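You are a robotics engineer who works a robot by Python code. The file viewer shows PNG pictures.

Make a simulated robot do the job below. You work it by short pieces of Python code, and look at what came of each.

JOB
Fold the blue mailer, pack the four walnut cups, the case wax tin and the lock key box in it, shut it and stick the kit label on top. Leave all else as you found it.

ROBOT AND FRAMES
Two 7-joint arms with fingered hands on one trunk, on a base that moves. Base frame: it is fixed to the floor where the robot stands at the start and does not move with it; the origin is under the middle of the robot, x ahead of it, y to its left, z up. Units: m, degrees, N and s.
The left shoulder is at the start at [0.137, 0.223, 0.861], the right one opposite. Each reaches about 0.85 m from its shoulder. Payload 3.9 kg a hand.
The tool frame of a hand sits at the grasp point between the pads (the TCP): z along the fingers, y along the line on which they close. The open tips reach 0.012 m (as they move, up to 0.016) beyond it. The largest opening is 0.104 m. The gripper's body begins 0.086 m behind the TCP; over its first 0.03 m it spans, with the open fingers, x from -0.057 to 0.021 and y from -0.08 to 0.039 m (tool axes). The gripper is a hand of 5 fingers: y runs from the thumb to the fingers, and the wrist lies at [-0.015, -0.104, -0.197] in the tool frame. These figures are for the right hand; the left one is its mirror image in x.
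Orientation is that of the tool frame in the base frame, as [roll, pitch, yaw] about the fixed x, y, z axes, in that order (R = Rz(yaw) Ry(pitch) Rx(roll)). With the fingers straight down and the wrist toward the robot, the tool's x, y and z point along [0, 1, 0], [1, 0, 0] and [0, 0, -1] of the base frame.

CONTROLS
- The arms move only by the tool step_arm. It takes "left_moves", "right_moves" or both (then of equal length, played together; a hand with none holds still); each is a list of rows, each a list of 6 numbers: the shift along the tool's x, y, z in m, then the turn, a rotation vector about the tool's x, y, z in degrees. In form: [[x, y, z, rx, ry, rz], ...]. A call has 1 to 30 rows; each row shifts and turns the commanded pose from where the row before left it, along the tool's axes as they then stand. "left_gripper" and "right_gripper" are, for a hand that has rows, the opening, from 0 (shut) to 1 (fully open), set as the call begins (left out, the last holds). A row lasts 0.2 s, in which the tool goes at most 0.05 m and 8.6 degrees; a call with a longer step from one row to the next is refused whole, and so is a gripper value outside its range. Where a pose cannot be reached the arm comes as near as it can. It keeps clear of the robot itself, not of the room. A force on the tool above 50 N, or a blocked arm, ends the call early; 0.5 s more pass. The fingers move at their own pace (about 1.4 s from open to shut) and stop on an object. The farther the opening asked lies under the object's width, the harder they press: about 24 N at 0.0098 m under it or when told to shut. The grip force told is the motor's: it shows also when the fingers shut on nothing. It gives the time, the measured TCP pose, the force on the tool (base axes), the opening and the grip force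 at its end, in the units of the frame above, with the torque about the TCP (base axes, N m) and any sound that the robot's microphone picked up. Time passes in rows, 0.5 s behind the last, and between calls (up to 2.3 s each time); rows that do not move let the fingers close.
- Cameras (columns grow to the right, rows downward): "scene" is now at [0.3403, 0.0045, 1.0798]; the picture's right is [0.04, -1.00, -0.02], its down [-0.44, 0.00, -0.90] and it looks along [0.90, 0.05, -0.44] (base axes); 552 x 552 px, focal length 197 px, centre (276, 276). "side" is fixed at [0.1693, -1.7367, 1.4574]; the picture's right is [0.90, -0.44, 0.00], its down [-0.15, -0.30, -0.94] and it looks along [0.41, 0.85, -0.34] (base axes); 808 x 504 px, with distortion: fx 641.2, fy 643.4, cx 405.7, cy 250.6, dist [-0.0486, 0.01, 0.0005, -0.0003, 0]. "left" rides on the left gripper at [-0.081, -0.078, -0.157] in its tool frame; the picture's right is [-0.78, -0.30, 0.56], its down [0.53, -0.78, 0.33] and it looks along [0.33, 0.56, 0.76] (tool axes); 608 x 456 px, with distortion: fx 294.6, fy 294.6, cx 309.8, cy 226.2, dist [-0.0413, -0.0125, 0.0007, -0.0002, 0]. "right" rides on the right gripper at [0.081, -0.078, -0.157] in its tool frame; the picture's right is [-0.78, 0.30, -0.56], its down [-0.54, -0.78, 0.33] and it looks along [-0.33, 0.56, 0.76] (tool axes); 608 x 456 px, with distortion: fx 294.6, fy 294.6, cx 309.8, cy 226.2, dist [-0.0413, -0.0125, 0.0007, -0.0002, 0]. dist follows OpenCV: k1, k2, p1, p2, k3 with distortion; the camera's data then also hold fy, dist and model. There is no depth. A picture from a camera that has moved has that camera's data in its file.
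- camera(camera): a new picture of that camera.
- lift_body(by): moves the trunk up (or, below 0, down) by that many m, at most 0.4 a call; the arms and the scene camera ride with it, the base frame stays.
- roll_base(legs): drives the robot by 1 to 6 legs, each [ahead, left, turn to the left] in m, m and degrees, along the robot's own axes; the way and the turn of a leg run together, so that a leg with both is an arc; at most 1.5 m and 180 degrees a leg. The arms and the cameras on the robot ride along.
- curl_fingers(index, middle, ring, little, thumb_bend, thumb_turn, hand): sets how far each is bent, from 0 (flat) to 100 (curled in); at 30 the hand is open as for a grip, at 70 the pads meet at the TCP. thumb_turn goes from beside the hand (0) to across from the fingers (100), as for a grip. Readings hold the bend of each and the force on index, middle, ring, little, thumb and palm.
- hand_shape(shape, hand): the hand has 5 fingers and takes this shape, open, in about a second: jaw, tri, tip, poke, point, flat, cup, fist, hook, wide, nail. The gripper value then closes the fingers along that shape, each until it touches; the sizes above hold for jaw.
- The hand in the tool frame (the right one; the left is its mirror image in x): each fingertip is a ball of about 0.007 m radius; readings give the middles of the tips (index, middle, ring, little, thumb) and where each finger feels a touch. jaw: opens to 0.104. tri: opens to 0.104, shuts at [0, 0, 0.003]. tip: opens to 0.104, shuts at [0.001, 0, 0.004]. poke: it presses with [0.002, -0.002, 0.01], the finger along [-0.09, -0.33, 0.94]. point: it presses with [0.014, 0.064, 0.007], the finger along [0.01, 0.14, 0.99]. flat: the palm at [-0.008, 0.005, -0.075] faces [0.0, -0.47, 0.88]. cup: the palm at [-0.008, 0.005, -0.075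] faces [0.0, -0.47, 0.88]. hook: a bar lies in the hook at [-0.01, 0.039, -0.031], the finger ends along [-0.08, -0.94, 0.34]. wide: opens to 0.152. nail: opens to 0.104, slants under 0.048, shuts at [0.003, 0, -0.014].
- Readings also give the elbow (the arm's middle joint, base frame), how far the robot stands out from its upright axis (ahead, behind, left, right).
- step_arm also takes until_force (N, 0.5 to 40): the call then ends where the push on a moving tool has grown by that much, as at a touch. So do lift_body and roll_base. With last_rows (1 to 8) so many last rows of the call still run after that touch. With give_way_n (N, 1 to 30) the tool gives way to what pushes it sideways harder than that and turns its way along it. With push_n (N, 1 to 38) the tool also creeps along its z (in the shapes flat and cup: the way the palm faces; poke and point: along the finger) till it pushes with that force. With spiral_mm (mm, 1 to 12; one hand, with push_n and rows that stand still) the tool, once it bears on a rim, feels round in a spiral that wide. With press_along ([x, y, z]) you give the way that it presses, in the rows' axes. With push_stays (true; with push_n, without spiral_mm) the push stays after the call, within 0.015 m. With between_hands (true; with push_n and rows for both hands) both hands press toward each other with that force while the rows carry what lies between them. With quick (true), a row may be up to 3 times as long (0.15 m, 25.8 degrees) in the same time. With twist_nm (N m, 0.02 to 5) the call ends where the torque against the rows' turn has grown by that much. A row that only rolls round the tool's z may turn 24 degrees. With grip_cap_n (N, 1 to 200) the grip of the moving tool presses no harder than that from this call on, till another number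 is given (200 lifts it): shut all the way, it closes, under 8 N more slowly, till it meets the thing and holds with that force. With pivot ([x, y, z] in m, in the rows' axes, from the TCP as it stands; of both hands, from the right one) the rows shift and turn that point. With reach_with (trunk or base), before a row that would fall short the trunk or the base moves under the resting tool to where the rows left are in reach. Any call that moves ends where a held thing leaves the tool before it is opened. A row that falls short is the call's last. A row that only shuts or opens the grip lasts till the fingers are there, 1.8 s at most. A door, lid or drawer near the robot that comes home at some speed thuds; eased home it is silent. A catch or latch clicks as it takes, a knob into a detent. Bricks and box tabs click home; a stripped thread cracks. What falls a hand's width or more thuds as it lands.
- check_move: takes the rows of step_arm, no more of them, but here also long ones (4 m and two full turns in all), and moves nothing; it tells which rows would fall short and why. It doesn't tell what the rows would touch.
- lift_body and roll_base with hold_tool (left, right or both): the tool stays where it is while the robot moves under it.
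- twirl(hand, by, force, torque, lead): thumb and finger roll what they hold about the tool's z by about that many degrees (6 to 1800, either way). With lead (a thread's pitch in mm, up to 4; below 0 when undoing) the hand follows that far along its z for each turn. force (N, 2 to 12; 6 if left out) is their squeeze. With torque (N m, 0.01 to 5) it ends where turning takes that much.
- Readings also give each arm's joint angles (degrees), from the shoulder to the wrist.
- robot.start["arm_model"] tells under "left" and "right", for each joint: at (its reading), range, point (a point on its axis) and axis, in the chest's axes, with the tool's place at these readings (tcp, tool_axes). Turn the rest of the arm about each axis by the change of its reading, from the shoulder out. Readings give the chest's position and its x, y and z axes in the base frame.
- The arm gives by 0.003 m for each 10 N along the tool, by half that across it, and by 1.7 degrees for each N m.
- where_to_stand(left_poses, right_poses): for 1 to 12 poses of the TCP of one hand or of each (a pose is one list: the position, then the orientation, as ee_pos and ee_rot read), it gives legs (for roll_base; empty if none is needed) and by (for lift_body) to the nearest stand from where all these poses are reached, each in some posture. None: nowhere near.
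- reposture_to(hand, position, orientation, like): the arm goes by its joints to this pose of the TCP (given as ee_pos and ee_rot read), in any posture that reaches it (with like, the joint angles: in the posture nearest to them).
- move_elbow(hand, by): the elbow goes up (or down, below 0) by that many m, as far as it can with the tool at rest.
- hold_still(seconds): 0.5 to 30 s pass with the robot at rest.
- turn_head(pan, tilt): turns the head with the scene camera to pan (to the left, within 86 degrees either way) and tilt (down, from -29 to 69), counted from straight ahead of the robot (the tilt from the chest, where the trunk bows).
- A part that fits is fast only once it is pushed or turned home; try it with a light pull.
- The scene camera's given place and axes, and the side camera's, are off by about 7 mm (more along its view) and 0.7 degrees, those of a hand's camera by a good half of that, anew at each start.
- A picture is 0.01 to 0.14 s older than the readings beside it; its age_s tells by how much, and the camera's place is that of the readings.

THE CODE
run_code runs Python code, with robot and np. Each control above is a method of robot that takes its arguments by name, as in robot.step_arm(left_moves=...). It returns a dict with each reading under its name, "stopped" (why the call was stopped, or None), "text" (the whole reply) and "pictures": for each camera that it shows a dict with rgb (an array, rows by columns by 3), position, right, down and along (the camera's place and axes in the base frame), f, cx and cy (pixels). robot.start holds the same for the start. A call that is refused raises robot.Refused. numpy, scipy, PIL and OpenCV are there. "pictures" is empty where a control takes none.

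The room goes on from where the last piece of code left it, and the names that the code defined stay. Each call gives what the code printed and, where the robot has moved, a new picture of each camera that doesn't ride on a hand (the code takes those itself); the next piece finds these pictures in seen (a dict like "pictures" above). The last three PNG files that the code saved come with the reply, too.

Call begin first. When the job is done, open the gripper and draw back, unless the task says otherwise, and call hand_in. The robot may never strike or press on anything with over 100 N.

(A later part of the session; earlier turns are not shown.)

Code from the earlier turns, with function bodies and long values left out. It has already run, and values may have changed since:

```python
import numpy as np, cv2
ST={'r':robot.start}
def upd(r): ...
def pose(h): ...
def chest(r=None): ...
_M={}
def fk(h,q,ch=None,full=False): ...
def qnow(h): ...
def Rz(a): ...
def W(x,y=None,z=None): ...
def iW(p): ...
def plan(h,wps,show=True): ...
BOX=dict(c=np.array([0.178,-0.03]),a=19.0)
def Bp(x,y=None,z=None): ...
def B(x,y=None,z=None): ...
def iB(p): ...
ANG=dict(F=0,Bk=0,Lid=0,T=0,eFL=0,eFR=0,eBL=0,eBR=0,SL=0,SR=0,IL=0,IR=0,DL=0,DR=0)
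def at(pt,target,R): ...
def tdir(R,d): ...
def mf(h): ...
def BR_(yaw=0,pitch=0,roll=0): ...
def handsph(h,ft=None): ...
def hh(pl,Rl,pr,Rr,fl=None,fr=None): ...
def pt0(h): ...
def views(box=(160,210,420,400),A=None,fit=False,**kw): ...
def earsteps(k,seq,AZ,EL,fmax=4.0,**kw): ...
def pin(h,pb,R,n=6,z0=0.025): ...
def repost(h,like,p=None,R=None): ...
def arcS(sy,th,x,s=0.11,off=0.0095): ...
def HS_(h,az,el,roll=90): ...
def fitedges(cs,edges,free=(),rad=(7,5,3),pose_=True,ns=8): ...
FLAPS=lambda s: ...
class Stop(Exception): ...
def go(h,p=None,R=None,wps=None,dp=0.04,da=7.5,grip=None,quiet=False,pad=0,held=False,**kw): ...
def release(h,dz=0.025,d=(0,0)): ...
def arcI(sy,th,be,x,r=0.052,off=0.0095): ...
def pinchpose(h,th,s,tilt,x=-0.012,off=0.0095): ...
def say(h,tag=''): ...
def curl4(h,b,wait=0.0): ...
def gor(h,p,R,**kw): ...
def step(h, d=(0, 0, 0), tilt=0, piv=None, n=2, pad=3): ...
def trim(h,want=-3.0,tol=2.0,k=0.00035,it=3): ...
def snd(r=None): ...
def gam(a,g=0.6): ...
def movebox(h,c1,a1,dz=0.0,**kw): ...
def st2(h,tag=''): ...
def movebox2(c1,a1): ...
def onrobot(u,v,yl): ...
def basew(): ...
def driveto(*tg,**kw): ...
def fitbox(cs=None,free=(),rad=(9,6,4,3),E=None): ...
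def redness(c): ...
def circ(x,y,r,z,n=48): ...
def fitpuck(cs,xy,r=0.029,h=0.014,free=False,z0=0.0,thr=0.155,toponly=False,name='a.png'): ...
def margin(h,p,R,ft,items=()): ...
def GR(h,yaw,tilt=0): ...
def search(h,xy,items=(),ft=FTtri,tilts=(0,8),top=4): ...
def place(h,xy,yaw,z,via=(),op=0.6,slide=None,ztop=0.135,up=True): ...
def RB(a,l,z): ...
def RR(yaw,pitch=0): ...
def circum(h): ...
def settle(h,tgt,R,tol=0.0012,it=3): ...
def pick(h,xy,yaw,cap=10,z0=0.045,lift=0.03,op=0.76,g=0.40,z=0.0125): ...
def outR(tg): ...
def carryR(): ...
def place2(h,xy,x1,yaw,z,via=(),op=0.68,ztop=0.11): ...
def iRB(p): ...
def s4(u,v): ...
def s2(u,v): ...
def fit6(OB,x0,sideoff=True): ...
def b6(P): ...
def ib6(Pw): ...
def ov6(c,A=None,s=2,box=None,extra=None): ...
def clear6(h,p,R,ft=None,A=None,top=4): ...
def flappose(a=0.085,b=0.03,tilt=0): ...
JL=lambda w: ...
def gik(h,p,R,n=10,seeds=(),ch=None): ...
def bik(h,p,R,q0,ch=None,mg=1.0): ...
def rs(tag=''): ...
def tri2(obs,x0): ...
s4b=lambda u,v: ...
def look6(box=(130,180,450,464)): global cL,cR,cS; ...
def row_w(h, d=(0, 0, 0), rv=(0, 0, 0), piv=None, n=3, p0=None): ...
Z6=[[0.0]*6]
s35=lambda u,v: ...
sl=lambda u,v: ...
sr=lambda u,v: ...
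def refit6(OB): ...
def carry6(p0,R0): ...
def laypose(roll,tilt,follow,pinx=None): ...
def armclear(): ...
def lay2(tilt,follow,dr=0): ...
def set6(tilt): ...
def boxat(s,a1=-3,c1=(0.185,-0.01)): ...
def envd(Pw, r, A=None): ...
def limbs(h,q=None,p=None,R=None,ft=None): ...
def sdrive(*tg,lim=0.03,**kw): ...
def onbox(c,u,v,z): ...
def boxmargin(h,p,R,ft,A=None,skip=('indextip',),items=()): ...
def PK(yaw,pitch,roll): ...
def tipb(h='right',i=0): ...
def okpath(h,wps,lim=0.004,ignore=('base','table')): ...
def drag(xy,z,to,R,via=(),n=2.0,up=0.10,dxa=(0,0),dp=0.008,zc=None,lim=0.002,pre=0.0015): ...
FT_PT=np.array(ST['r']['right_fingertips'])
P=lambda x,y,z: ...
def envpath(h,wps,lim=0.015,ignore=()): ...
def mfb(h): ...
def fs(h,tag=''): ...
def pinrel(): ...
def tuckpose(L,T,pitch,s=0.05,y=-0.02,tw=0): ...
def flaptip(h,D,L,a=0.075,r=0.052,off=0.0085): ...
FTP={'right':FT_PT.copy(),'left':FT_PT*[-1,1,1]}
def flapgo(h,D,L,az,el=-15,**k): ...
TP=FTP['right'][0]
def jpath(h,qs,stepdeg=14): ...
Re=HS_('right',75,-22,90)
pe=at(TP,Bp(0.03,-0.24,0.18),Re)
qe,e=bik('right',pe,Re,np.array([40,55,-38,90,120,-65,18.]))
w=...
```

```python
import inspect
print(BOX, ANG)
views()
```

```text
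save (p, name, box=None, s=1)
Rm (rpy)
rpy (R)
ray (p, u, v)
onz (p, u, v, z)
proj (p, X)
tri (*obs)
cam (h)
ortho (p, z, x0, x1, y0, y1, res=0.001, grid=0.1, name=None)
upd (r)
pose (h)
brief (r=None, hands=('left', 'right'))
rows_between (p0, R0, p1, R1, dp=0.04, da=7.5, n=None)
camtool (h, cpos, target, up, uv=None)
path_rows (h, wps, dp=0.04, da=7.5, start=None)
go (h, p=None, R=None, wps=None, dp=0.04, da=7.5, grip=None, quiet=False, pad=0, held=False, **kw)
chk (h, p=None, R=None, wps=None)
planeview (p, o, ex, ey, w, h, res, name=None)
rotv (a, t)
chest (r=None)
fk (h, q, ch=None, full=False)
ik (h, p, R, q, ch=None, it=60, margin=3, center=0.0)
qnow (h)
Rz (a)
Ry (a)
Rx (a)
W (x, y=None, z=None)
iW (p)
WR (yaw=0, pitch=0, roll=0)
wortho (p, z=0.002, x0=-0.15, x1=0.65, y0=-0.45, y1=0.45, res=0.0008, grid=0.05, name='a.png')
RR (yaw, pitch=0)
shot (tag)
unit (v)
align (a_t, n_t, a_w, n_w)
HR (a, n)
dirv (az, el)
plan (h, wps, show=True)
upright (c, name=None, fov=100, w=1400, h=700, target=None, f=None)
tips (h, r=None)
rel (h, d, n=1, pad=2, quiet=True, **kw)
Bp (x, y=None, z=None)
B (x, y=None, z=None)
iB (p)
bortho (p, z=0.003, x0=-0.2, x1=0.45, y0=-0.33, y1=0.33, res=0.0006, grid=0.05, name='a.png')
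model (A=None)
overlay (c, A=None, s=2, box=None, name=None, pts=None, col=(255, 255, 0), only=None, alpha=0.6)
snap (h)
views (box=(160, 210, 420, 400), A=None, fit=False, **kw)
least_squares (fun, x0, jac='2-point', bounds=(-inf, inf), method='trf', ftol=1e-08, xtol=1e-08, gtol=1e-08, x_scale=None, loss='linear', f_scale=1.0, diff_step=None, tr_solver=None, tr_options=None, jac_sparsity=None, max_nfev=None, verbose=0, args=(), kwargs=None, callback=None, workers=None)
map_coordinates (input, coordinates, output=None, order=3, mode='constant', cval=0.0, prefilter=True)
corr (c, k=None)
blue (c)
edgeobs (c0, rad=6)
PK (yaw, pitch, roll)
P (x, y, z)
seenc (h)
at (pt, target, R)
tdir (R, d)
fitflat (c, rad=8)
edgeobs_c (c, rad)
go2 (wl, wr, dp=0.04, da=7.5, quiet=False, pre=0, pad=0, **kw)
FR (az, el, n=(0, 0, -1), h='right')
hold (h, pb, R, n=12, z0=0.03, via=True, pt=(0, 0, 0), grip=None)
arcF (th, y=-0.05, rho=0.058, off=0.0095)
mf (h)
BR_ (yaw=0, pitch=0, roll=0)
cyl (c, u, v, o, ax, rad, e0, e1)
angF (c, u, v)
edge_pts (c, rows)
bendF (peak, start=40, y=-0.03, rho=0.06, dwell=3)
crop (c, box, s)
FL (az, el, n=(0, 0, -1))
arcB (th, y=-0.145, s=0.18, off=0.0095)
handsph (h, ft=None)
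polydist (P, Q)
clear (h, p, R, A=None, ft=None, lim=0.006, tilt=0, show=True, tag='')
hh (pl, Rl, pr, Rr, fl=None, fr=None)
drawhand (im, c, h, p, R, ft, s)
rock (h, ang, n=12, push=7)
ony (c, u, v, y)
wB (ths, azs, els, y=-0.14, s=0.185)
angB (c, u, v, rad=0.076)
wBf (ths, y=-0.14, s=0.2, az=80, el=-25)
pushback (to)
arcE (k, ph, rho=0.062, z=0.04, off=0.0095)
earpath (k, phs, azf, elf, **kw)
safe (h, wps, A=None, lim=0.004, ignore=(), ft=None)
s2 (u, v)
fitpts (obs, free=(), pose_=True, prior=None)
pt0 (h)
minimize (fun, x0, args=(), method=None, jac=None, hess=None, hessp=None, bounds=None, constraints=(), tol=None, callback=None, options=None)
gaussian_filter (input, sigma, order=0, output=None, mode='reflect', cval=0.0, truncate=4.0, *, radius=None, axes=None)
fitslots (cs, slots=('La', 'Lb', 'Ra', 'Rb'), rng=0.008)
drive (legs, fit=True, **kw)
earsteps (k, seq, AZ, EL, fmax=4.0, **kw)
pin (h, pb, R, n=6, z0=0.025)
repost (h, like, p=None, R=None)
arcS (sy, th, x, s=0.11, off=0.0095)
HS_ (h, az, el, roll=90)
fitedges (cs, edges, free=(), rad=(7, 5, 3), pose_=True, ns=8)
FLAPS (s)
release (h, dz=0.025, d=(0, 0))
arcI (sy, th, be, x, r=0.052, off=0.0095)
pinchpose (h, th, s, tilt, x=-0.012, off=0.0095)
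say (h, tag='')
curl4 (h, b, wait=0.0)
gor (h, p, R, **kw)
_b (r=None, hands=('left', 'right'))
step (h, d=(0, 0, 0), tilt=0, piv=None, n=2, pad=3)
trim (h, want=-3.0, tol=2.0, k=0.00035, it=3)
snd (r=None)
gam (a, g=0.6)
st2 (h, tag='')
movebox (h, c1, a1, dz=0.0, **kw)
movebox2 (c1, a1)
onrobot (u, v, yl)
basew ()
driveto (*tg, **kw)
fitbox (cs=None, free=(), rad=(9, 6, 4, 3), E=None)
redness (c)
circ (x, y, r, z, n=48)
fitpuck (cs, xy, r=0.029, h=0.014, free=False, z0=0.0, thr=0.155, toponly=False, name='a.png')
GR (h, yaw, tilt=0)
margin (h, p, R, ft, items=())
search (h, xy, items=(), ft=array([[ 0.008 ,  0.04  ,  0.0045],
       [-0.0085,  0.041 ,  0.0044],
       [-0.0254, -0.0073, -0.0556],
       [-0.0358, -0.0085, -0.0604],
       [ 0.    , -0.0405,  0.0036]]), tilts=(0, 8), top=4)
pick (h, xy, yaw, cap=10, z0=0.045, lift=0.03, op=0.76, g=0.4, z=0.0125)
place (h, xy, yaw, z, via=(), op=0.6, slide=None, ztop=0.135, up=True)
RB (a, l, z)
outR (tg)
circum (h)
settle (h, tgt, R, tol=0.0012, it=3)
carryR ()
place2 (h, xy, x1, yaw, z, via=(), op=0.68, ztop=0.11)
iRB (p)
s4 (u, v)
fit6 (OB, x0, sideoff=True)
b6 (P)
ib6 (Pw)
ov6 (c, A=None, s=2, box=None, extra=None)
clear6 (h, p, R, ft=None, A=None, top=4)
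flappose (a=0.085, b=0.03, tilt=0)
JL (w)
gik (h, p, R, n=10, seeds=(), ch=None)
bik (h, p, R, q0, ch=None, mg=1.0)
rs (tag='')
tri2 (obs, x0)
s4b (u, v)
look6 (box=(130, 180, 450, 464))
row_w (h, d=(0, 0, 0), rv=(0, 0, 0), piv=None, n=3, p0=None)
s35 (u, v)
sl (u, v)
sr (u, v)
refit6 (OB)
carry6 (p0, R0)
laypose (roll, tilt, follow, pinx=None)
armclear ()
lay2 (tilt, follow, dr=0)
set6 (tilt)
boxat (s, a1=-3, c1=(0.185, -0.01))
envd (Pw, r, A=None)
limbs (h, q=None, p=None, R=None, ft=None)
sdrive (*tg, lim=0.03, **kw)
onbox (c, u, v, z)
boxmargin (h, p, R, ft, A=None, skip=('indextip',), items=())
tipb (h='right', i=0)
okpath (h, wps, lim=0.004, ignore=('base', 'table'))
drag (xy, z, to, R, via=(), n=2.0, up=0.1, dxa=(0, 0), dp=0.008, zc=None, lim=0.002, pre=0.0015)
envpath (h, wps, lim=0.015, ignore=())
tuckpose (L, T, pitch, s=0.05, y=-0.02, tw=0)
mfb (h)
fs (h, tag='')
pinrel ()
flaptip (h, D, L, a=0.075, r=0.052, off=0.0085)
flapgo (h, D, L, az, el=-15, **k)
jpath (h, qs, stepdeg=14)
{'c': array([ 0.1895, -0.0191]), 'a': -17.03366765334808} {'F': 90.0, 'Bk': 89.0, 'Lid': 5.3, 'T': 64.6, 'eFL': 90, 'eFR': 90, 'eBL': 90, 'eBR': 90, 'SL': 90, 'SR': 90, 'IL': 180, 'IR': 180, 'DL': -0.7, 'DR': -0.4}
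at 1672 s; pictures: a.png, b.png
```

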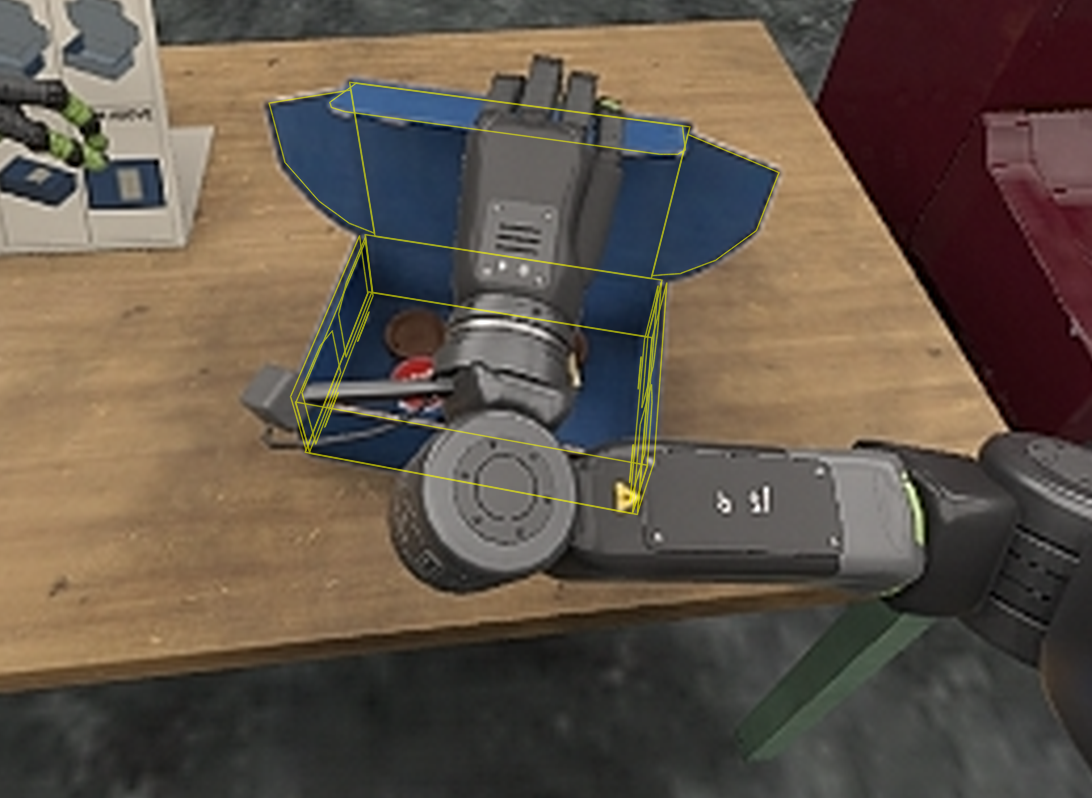

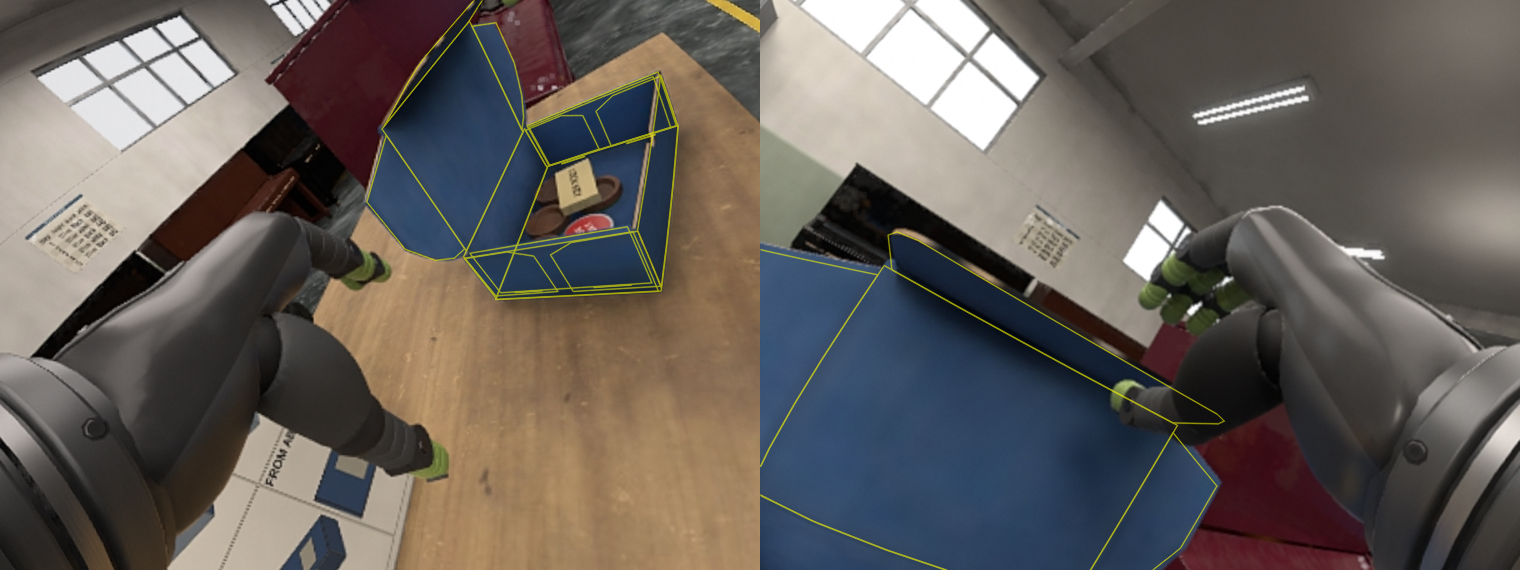

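```python
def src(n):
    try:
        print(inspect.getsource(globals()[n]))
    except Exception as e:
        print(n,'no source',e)
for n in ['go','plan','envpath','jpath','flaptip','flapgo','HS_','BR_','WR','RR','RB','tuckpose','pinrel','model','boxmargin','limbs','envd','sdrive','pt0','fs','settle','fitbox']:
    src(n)
```

```text
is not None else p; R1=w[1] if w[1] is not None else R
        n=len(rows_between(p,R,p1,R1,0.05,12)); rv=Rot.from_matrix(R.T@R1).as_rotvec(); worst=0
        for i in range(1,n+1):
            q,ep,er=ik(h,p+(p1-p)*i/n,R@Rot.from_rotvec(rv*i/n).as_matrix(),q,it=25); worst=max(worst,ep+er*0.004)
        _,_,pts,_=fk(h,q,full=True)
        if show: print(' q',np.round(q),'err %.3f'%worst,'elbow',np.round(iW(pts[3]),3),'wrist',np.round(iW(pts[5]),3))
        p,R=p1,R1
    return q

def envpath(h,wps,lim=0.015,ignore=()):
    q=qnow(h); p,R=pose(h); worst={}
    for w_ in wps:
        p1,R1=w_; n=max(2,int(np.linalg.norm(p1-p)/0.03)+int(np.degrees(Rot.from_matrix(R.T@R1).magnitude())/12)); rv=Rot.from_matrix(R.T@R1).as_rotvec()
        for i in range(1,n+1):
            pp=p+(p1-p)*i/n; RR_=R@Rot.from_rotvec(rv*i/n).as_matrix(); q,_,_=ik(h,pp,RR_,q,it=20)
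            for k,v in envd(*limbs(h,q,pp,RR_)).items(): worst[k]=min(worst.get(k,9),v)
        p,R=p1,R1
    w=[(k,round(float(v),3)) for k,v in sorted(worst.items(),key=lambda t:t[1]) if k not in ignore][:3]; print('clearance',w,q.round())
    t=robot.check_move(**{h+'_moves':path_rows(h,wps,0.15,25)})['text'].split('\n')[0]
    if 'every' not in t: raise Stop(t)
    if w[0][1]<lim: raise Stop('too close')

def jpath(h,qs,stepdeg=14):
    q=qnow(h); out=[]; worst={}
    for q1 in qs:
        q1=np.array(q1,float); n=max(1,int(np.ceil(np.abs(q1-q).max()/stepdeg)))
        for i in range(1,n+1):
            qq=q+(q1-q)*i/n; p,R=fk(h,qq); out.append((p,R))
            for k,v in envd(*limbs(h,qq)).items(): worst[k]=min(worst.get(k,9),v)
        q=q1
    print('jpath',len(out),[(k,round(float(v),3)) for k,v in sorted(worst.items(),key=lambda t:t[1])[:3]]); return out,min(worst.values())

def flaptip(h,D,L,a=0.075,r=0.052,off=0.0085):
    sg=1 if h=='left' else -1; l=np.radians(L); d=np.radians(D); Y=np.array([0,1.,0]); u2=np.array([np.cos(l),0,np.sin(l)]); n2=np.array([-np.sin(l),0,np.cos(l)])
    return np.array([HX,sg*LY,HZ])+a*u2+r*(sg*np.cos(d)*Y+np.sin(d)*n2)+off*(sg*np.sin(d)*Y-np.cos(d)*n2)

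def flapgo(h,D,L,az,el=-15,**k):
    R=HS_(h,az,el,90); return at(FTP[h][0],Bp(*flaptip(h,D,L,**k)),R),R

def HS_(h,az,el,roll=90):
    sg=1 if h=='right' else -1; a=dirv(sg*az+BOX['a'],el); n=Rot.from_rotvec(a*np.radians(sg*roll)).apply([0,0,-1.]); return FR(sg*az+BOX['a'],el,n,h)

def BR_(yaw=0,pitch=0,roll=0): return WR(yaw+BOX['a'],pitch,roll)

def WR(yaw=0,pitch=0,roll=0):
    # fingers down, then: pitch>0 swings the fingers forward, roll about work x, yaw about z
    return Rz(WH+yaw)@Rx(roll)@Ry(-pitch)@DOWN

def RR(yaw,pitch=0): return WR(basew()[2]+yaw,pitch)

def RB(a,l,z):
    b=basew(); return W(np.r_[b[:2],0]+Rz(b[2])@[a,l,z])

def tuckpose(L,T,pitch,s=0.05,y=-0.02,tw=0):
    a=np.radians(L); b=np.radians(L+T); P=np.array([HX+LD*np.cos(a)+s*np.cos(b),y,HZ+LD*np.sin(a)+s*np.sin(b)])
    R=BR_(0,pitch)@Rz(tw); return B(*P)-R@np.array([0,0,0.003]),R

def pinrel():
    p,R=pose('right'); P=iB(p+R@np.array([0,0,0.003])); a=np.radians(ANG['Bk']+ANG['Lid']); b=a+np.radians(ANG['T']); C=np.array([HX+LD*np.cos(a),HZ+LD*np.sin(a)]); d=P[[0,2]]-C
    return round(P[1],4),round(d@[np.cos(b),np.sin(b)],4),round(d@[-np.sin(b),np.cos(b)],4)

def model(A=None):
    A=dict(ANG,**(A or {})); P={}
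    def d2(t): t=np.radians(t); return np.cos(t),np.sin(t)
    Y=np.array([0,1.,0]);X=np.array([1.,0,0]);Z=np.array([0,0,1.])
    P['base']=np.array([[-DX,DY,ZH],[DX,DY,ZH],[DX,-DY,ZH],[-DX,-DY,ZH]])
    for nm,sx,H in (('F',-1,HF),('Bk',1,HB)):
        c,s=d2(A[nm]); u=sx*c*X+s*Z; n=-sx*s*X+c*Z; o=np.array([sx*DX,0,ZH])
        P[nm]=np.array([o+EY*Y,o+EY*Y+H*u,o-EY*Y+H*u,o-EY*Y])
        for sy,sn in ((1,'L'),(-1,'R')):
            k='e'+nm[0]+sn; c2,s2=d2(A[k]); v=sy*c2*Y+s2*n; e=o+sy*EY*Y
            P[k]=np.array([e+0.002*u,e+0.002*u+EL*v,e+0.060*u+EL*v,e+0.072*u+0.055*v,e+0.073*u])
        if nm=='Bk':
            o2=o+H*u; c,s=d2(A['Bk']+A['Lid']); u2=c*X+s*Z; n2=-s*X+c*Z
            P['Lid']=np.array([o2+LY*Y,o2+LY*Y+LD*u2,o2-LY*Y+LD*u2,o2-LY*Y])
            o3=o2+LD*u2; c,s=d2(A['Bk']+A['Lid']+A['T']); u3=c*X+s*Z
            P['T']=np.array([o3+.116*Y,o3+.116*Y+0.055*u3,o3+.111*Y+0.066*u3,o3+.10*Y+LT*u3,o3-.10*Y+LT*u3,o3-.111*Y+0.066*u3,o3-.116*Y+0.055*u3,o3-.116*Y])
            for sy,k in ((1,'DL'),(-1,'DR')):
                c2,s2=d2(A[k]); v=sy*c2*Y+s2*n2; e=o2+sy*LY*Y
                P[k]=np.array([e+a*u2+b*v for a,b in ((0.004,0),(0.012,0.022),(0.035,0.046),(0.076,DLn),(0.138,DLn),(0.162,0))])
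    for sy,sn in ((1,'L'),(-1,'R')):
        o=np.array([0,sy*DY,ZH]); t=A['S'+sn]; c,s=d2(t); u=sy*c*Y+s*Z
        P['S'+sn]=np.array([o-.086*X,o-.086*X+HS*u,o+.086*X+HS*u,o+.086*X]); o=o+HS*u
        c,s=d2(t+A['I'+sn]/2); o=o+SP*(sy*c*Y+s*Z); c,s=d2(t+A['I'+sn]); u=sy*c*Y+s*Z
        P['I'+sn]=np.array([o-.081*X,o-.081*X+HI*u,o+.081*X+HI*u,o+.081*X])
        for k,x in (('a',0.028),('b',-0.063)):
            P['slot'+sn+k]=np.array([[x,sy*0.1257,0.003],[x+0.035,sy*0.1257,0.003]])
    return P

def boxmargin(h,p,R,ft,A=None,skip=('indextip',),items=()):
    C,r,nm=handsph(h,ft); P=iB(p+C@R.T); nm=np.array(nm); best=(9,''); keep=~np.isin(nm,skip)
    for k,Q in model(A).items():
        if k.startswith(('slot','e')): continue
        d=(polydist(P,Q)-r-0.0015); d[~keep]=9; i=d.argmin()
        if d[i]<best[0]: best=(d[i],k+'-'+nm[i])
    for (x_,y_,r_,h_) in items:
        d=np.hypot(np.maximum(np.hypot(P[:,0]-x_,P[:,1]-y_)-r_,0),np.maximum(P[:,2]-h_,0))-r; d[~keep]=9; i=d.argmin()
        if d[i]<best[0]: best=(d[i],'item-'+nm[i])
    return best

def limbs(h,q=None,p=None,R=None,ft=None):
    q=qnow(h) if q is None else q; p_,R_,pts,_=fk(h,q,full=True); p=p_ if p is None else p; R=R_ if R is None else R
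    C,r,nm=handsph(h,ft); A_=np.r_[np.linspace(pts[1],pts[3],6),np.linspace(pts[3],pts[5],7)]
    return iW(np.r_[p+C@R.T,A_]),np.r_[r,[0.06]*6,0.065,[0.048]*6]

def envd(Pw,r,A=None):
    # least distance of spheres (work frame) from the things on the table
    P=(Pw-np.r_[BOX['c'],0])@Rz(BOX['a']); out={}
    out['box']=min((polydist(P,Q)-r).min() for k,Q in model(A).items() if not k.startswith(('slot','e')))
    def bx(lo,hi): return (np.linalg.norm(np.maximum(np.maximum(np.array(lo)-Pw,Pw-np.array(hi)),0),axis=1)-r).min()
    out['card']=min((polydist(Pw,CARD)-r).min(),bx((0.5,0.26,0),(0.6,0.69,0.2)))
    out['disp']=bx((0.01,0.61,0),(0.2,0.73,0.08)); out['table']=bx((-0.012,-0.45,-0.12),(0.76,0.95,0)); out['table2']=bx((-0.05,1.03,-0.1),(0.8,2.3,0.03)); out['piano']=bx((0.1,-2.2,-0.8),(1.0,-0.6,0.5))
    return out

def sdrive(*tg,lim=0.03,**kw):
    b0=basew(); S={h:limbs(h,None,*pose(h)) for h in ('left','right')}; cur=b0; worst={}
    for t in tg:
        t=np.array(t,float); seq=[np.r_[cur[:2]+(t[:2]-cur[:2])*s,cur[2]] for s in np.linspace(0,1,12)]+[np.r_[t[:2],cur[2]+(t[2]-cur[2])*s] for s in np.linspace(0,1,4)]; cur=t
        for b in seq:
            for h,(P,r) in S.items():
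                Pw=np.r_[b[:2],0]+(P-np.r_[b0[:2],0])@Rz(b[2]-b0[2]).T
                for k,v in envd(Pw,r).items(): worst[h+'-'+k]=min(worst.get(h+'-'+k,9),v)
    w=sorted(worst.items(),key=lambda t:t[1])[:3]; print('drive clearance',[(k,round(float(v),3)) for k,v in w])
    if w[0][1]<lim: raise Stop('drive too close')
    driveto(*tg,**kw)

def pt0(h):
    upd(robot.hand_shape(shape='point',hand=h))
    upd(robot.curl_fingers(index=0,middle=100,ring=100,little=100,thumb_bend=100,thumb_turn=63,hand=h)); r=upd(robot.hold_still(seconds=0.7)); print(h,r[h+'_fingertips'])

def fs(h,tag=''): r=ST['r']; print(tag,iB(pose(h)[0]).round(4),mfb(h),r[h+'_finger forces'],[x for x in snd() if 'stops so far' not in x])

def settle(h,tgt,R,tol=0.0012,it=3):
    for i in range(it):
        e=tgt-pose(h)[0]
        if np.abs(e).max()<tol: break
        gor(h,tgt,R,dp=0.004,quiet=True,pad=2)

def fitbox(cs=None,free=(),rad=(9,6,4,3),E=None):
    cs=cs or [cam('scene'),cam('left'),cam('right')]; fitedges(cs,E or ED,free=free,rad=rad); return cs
at 1672 s; pictures: none, as the robot has not moved
```

```python
for h in ('left','right'):
    print(h,[(j['range']) for j in robot.start['arm_model'][h]['joints']] if 'joints' in robot.start['arm_model'][h] else robot.start['arm_model'][h])
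    print(qnow(h), iB(pose(h)[0]))
    p_,R_,pts,_=fk(h,qnow(h),full=True)
    print(np.round(iW(np.array(pts)),3))
print(ST['r']['text'])
print(basew())
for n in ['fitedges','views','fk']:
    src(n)
```

```text
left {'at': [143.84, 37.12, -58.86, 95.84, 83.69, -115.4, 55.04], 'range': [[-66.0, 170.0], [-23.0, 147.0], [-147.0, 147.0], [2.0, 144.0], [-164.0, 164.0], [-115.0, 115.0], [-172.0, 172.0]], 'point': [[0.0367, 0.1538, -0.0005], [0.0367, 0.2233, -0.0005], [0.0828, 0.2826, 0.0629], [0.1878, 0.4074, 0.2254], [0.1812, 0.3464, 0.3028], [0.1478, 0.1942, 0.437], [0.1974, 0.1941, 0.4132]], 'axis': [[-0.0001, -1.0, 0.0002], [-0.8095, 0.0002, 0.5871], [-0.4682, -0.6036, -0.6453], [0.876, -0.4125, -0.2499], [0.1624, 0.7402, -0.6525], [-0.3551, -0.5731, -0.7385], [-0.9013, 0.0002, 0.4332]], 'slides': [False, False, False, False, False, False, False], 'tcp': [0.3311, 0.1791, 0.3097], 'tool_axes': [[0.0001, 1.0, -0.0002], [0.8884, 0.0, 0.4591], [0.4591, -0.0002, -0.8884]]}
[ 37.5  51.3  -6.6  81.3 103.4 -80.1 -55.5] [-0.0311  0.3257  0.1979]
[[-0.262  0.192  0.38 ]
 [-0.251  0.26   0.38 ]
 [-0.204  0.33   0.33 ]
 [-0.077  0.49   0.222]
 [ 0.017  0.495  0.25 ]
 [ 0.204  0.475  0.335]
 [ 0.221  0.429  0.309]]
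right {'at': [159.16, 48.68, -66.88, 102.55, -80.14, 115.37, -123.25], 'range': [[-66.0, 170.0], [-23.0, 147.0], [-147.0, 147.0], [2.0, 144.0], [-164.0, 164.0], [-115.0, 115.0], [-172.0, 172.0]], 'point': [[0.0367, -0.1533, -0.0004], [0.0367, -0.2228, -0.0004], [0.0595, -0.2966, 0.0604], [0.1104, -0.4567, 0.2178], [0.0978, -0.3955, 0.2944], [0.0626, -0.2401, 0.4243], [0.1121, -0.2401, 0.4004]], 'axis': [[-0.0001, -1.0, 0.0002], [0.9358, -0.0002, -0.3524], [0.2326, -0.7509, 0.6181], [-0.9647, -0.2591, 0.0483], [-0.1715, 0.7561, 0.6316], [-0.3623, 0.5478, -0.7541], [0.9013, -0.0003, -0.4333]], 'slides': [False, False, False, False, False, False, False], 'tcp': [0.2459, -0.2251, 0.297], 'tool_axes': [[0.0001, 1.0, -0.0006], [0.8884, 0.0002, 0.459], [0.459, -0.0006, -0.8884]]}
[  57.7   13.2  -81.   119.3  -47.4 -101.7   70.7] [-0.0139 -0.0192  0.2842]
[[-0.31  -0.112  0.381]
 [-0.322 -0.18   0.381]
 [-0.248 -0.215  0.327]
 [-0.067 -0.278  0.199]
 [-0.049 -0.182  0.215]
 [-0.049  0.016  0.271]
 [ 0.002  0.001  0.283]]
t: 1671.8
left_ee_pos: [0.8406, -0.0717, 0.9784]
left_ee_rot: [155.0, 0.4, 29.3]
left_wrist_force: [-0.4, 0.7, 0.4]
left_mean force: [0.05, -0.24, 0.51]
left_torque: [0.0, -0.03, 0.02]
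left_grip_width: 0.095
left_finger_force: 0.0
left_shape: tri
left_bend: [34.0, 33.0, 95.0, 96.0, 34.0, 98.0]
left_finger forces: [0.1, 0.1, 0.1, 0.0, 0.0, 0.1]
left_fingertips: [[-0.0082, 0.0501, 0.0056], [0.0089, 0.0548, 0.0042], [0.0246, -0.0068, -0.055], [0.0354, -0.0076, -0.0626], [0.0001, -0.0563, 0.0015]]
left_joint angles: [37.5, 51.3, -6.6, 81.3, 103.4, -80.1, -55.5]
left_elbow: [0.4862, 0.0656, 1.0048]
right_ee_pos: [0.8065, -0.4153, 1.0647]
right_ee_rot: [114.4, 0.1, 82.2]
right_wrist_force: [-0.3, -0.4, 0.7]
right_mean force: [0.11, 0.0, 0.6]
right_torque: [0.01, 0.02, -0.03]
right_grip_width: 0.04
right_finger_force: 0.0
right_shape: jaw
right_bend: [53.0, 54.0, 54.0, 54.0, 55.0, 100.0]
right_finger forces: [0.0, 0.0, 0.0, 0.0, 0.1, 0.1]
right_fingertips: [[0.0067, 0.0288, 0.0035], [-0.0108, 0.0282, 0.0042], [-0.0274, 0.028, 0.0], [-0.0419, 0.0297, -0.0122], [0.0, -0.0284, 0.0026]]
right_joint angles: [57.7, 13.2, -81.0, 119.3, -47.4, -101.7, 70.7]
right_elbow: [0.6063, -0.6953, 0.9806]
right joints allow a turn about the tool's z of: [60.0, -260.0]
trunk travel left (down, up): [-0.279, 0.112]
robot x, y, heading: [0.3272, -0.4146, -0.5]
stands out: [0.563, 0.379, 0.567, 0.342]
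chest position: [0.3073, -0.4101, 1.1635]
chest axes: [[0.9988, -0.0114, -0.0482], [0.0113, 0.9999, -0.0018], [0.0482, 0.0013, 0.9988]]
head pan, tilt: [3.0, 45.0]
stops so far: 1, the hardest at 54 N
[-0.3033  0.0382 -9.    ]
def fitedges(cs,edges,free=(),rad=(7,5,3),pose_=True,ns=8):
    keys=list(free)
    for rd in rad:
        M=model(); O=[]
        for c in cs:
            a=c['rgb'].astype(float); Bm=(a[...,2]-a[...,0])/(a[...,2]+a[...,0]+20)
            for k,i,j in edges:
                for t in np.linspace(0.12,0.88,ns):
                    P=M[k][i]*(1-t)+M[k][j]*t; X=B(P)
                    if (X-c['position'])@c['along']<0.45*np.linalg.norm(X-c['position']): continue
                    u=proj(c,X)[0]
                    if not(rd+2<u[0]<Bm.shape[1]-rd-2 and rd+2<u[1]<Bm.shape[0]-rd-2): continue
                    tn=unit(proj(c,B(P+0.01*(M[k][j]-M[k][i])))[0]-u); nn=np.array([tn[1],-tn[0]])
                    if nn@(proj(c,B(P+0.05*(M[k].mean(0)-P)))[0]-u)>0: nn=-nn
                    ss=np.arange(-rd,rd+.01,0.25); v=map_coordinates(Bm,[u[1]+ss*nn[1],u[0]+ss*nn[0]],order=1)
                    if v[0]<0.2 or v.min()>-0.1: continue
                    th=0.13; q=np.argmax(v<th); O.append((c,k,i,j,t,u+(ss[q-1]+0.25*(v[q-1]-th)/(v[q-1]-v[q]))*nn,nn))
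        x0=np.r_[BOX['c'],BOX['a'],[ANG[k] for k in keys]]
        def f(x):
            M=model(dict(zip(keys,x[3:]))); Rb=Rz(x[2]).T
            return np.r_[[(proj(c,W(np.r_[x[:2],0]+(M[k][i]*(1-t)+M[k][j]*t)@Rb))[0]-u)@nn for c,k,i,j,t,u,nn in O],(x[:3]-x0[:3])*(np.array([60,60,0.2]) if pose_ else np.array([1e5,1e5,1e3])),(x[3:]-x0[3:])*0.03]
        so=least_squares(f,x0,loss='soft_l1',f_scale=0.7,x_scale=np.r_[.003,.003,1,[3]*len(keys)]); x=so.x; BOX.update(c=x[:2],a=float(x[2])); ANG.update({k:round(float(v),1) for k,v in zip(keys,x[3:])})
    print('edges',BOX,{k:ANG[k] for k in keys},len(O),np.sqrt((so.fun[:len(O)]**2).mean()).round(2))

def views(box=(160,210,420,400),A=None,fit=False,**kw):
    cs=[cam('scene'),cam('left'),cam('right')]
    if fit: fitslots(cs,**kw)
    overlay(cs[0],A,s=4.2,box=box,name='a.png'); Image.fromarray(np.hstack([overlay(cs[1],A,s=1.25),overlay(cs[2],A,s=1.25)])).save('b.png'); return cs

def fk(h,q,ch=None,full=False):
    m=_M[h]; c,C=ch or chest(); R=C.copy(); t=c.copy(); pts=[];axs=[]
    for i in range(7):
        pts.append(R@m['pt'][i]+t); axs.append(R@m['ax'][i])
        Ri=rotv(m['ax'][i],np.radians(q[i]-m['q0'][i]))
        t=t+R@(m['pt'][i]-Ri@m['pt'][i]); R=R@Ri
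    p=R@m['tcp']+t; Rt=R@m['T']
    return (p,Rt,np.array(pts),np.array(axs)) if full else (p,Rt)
at 1672 s; pictures: none, as the robot has not moved
```

```python
Re=HS_('right',75,-22,90); pe=at(FTP['right'][0],Bp(0.03,-0.24,0.18),Re)
qe,e=bik('right',pe,Re,[21,66,-21,100,129,-62,20]); print(qe.round(),e)
def jsim(h,qs,back,q0=None,show=False):
    q=qnow(h) if q0 is None else np.array(q0,float); worst={}; sh=Rz(basew()[2])@np.array([-back,0,0])
    for q1 in qs:
        q1=np.array(q1,float); n=max(1,int(np.ceil(np.abs(q1-q).max()/10)))
        for i in range(1,n+1):
            qq=q+(q1-q)*i/n; P,r=limbs(h,qq)
            if show: print(qq.round(),iRB(fk(h,qq)[0]).round(3))
            for k,v in envd(P+sh,r).items(): worst[k]=min(worst.get(k,9),v)
        q=q1
    return [(k,round(float(v),3)) for k,v in sorted(worst.items(),key=lambda t:t[1])[:3]]
for back in (0,0.1,0.2,0.3): print(back,jsim('right',[qe],back))
jsim('right',[qe],0.2,show=True)
# other IK solutions for the same pose
rng=np.random.default_rng(0); m=_M['right']; sols=[]
for i in range(40):
    q,e=bik('right',pe,Re,rng.uniform(m['lo'],m['hi']))
    if e<1e-3 and q[1]<90: sols.append(q.round())
print(np.array(sols))
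```

```text
[ 21.  66. -21. 100. 129. -62.  20.] 5.800594768285867e-09
0 [('box', -0.009), ('table', -0.007), ('piano', 0.122)]
0.1 [('box', -0.008), ('table', -0.007), ('piano', 0.203)]
0.2 [('table', 0.028), ('box', 0.061), ('piano', 0.294)]
0.3 [('table', 0.107), ('box', 0.157), ('piano', 0.389)]
[  56.   16.  -78.  118.  -38. -100.   68.] [ 0.496 -0.015  0.241]
[ 54.  19. -74. 117. -28. -97.  65.] [ 0.506 -0.036  0.197]
[ 52.  22. -71. 116. -18. -95.  62.] [ 0.509 -0.057  0.155]
[ 50.  25. -68. 115.  -8. -93.  59.] [ 0.504 -0.078  0.116]
[ 47.  28. -64. 114.   2. -91.  57.] [ 0.494 -0.097  0.082]
[ 45.  31. -61. 113.  11. -89.  54.] [ 0.479 -0.114  0.053]
[ 43.  34. -58. 112.  21. -86.  51.] [ 0.462 -0.129  0.031]
[ 41.  37. -54. 111.  31. -84.  48.] [ 0.443 -0.141  0.016]
[ 39.  40. -51. 109.  41. -82.  45.] [ 0.424 -0.151  0.007]
[ 37.  42. -48. 108.  51. -80.  43.] [ 0.407 -0.159  0.006]
[ 35.  45. -44. 107.  60. -78.  40.] [ 0.393 -0.166  0.011]
[ 33.  48. -41. 106.  70. -75.  37.] [ 0.382 -0.172  0.022]
[ 31.  51. -38. 105.  80. -73.  34.] [ 0.375 -0.178  0.039]
[ 29.  54. -34. 104.  90. -71.  31.] [ 0.372 -0.185  0.061]
[ 27.  57. -31. 103. 100. -69.  28.] [ 0.372 -0.194  0.088]
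[ 25.  60. -28. 102. 109. -67.  26.] [ 0.376 -0.204  0.118]
[ 23.  63. -24. 101. 119. -64.  23.] [ 0.383 -0.217  0.152]
[ 21.  66. -21. 100. 129. -62.  20.] [ 0.392 -0.232  0.189]
[[ 119.   71. -146.  100.    0.   47.  161.]
 [ 119.    9.  146.  100.  -97.  -95.  -71.]
 [ 118.    7.  144.  100.  -95.  -98.  -71.]
 [  18.   32.   14.  100.  -83.   96. -146.]
 [  18.   31.   15.  100.  -85.   98. -146.]
 [  28.   71.  -34.  100.  -44.   58. -165.]
 [  16.   43.    5.  100.  106.  -85.   32.]
 [  32.   73.  -39.  100.  -41.   56. -167.]
 [ 119.    9.  146.  100.   83.   95.  109.]
 [  22.   21.   23.  100.   87. -109.   35.]
 [  19.   27.   18.  100.   93. -101.   35.]
 [  15.   46.    2.  100.  109.  -81.   31.]
 [ 119.   71. -146.  100.    0.   47.  161.]
 [  16.   39.    8.  100.  -77.   88. -147.]
 [  20.   26.   19.  100.  -88.  102. -145.]
 [  19.   64.  -18.  100.  127.  -64.   22.]
 [  20.   25.   20.  100.  -90.  104. -145.]
 [ 102.   76. -124.  100.  -12.   47.  171.]
 [ 118.    8.  145.  100.  -96.  -97.  -71.]
 [  41.   75.  -51.  100.  144.  -54.    9.]
 [  51.   77.  -63.  100.  148.  -52.    6.]
 [  76.   78.  -92.  100.  157.  -49.   -1.]
 [ 119.    9.  146.  100.   83.   95.  109.]]
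at 1672 s; pictures: none, as the robot has not moved
```

```python
def chest_at(b):
    b0=basew(); c,C=chest(); Q=Rz(b[2]-b0[2]); o0=W(np.r_[b0[:2],0]); o1=W(np.r_[b[:2],0]); return o1+Q@(c-o0),Q@C
def evalseq(h,seq,b,q0,ft=None,As=None):
    ch=chest_at(b); q=np.array(q0,float)
    for i,(p,R) in enumerate(seq):
        q,e=bik(h,p,R,q,ch); _,_,pts,_=fk(h,q,ch,True); C,r,nm=handsph(h,ft)
        A_=np.r_[np.linspace(pts[1],pts[3],6),np.linspace(pts[3],pts[5],7)]
        ev=envd(iW(np.r_[p+C@R.T,A_]),np.r_[r,[0.06]*6,0.065,[0.048]*6],As[i] if As else None)
        bm=boxmargin(h,p,R,ft,As[i] if As else None)
        print(q.round(),'e %.3f'%e,'wr %.2f'%np.linalg.norm(pts[5]-pts[1]),'card %.3f disp %.3f table %.3f'%(ev['card'],ev['disp'],ev['table']),'box %.3f %s'%bm)
SQ=[(-12,94,88),(0,96,88),(30,103,85),(60,101,80),(90,96,70),(115,92,62),(135,89,55)]
seq=[flapgo('left',D,L,az,-22) for D,L,az in SQ]; As=[dict(DL=max(D,0),Lid=L-89) for D,L,az in SQ]
FTJ=np.array([[0.0067,0.025,0.0035],[-0.0108,0.025,0.0042],[-0.0274,0.025,0],[-0.0419,0.026,-0.0122],[0,-0.025,0.0026]])
for b in ([-0.24,0.18,-17],[-0.22,0.12,-17],[-0.25,0.12,-17]):
    print(b); evalseq('left',seq,b,qnow('left'),FTP['left'],As)
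    evalseq('right',[(B(-0.0885,-0.035,z),BR_(0,8)) for z in (0.12,0.047)],b,qnow('right'),FTJ)
ph,Rh=B(-0.0885,-0.035,0.047),BR_(0,8)
print([hh(p,R,ph,Rh,FTP['left'],FTJ) for p,R in seq])
```

```text
[-0.24, 0.18, -17]
[ 50.  31. -30.  63. 109. -92.  13.] e 0.000 wr 0.56 card 0.055 disp 0.112 table 0.126 box 0.016 DL-index
[ 48.  33. -29.  68. 110. -91.  14.] e 0.000 wr 0.55 card 0.066 disp 0.099 table 0.126 box 0.005 DL-index
[ 38.  38. -26.  82. 110. -84.  20.] e 0.000 wr 0.50 card 0.106 disp 0.061 table 0.110 box 0.012 DL-index
[ 31.  40. -24.  94. 107. -75.  27.] e 0.000 wr 0.46 card 0.145 disp 0.040 table 0.097 box 0.016 DL-index
[ 25.  40. -24. 107.  97. -62.  41.] e 0.000 wr 0.41 card 0.189 disp 0.025 table 0.083 box 0.016 DL-index
[ 23.  36. -26. 113.  82. -56.  55.] e 0.000 wr 0.38 card 0.213 disp 0.025 table 0.069 box 0.015 DL-index
[ 22.  31. -27. 116.  67. -54.  67.] e 0.000 wr 0.37 card 0.228 disp 0.040 table 0.052 box 0.014 DL-index
[  41.   32.  -56.  137.   12. -106.   65.] e 0.000 wr 0.27 card 0.404 disp 0.536 table 0.105 box 0.036 F-thumbtip
[ 33.  35. -62. 131.   3. -93.  68.] e 0.000 wr 0.30 card 0.389 disp 0.515 table 0.032 box 0.012 F-little
[-0.22, 0.12, -17]
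[ 44.  39. -26.  70. 113. -94.  12.] e 0.000 wr 0.54 card 0.055 disp 0.119 table 0.126 box 0.016 DL-index
[ 41.  41. -25.  74. 114. -93.  13.] e 0.000 wr 0.53 card 0.066 disp 0.108 table 0.126 box 0.005 DL-index
[ 31.  46. -21.  87. 115. -86.  17.] e 0.000 wr 0.48 card 0.106 disp 0.076 table 0.118 box 0.012 DL-index
[ 23.  48. -18.  98. 114. -76.  23.] e 0.000 wr 0.44 card 0.145 disp 0.058 table 0.111 box 0.016 DL-index
[ 15.  49. -17. 112. 105. -62.  35.] e 0.000 wr 0.39 card 0.189 disp 0.046 table 0.103 box 0.016 DL-index
[ 13.  46. -19. 119.  91. -53.  49.] e 0.000 wr 0.35 card 0.213 disp 0.043 table 0.091 box 0.015 DL-index
[ 14.  41. -21. 123.  76. -51.  63.] e 0.000 wr 0.34 card 0.228 disp 0.049 table 0.072 box 0.014 DL-index
[  53.   26.  -75.  138.   13. -114.   82.] e 0.000 wr 0.26 card 0.404 disp 0.536 table 0.105 box 0.036 F-thumbtip
[  47.   29.  -83.  132.    3. -103.   85.] e 0.000 wr 0.29 card 0.389 disp 0.515 table 0.032 box 0.012 F-little
[-0.25, 0.12, -17]
[ 50.  35. -27.  59. 110. -98.   8.] e 0.000 wr 0.57 card 0.055 disp 0.145 table 0.126 box 0.016 DL-index
[ 47.  37. -26.  64. 112. -97.  10.] e 0.000 wr 0.56 card 0.066 disp 0.132 table 0.126 box 0.005 DL-index
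[ 36.  42. -22.  79. 114. -90.  15.] e 0.000 wr 0.51 card 0.106 disp 0.093 table 0.119 box 0.012 DL-index
[ 28.  45. -19.  91. 112. -80.  21.] e 0.000 wr 0.47 card 0.145 disp 0.070 table 0.109 box 0.016 DL-index
[ 20.  46. -17. 105. 105. -66.  33.] e 0.000 wr 0.42 card 0.189 disp 0.056 table 0.097 box 0.016 DL-index
[ 18.  44. -19. 113.  93. -57.  47.] e 0.000 wr 0.38 card 0.213 disp 0.055 table 0.087 box 0.015 DL-index
[ 18.  40. -21. 117.  79. -53.  60.] e 0.000 wr 0.36 card 0.228 disp 0.063 table 0.072 box 0.014 DL-index
[  43.   20.  -63.  133.    6. -112.   67.] e 0.000 wr 0.29 card 0.404 disp 0.536 table 0.105 box 0.036 F-thumbtip
[  37.   24.  -69.  127.   -1. -100.   70.] e 0.000 wr 0.32 card 0.389 disp 0.515 table 0.032 box 0.012 F-little
[(241, 'indextip', 'palm'), (235, 'indextip', 'palm'), (212, 'indextip', 'palm'), (188, 'indextip', 'palm'), (162, 'thumb', 'camera'), (140, 'thumb', 'camera'), (130, 'thumb', 'camera')]
at 1672 s; pictures: none, as the robot has not moved
```

```python
wps=[(B(-0.05,-0.015,0.27),BR_(0,55)),(B(-0.0885,0.0,0.14),BR_(0,8))]
envpath('right',wps,lim=0.0)
go('right',wps=wps,dp=0.03,da=6,grip=0.33,quiet=True,pad=1); fs('right'); print(qnow('right'))
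driveto((-0.265,0.12,-16),hold_tool='both')
print(qnow('left'),qnow('right'),iB(pose('left')[0]),iB(pose('right')[0]))
cs=fitbox(free=('Lid','T','DL','DR','F')); views(box=(170,170,400,370))
```

```text
clearance [('box', 0.03), ('table', 0.098), ('piano', 0.309)] [  27.  -13.  -45.  116.  -30. -111.   37.]
 [-0.089   0.0009  0.1395] [-0.52 -0.59  0.2 ] [0.1, 0.0, 0.0, 0.1, 0.1, 0.0] []
[  33.4   -6.9  -50.4  115.9  -20.3 -115.3   47.4]
base [ -0.275   0.123 -16.1  ] None ['stops so far: 1, the hardest at 54 N']
[ 15.9  56.6   6.  104.3 101.6 -68.4 -42.1] [  24.5   -4.7  -43.6  127.2  -20.9 -111.8   33.2] [-0.0345  0.3251  0.1999] [-0.09   -0.001   0.1405]
edges {'c': array([ 0.1879, -0.0205]), 'a': -15.935965408562746} {'Lid': 4.3, 'T': 67.3, 'DL': -1.7, 'DR': 3.3, 'F': 90.0} 182 0.83
at 1678 s; pictures: scene, side, a.png, b.png
```

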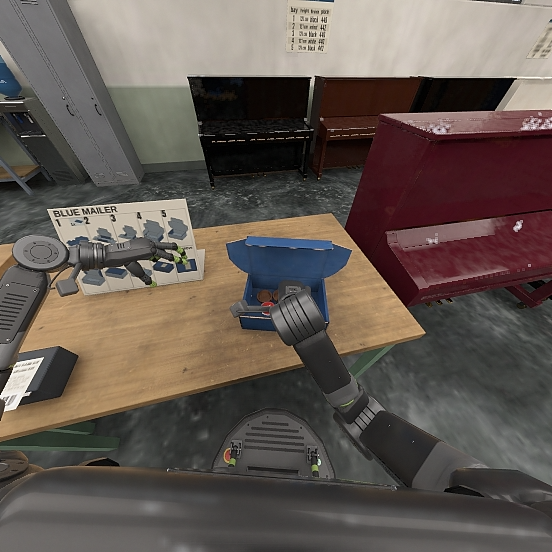

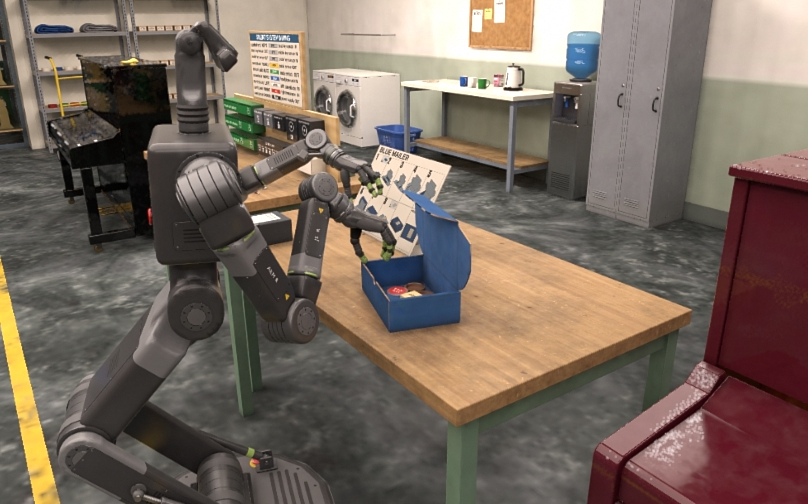

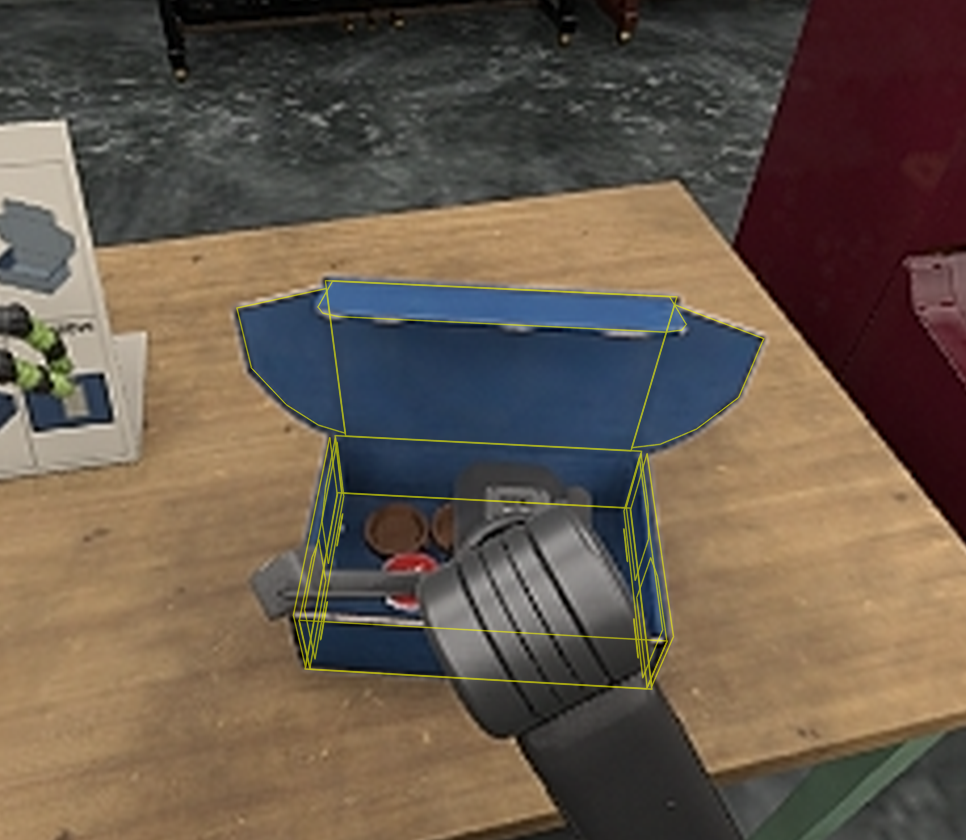

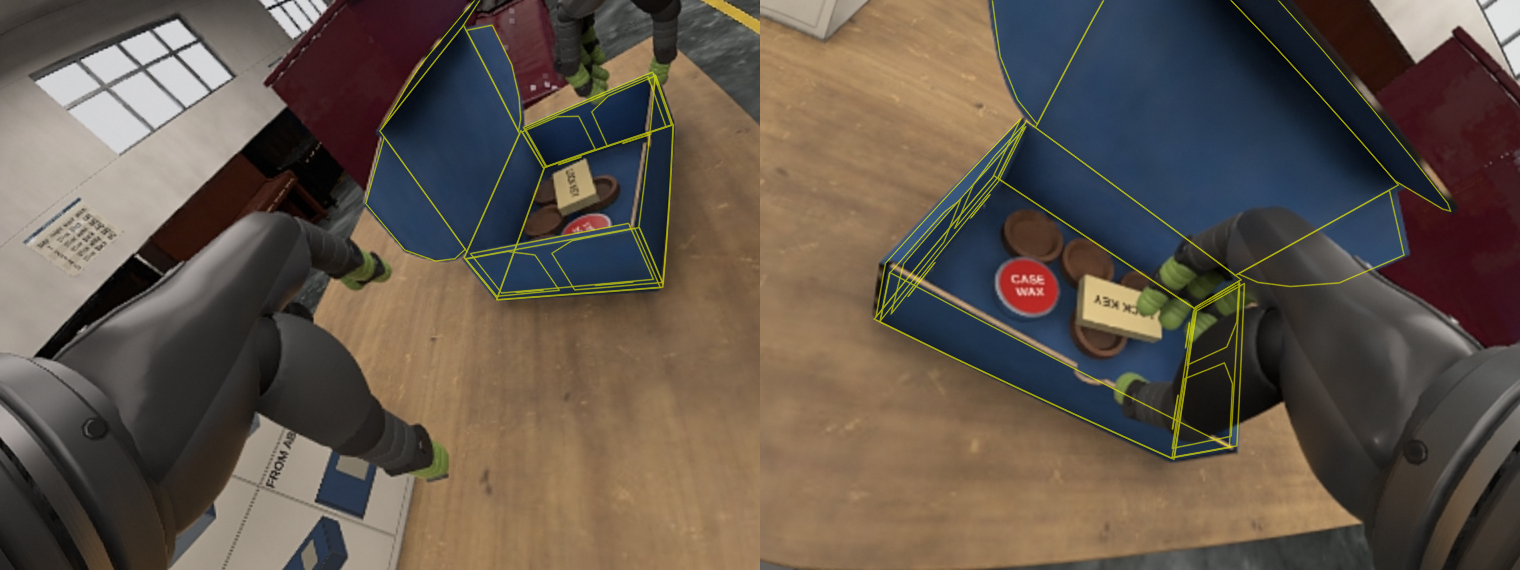

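```python
ANG.update(DR=0,DL=-1)
Rh=BR_(0,8); ph=B(-0.0875,0.018,0.047)
envpath('right',[(B(-0.0875,0.018,0.11),Rh),(ph,Rh)],lim=0.0,ignore=('box',))
go('right',B(-0.0875,0.018,0.10),Rh,dp=0.02,quiet=True,pad=1)
go('right',ph,Rh,dp=0.012,quiet=True,pad=2,until_force=4); fs('right','down')
for g in (0.15,0.07,0.0):
    upd(robot.step_arm(right_moves=[Z6]*4,right_gripper=g)); fs('right','g%.2f'%g)
print(ST['r']['right_grip_width'],ST['r']['right_finger_force'],qnow('right'))
cs=fitbox(free=('Lid','T','F')); views(box=(170,170,400,370))
```

```text
clearance [('table', 0.031), ('card', 0.347), ('disp', 0.471)] [ 16.   1. -47. 118. -22. -94.  41.]
down [-0.087   0.0177  0.0459] [0.01 0.24 0.12] [0.0, 0.0, 0.1, 0.0, 0.0, 0.0] []
Traceback (most recent call last):
  File "code243", line 8, in <module>
    upd(robot.step_arm(right_moves=[Z6]*4,right_gripper=g)); fs('right','g%.2f'%g)
        ~~~~~~~~~~~~~~^^^^^^^^^^^^^^^^^^^^^^^^^^^^^^^^^^^^
Refused: a row must be a list of 6 entries
at 1682 s; pictures: scene, side
```

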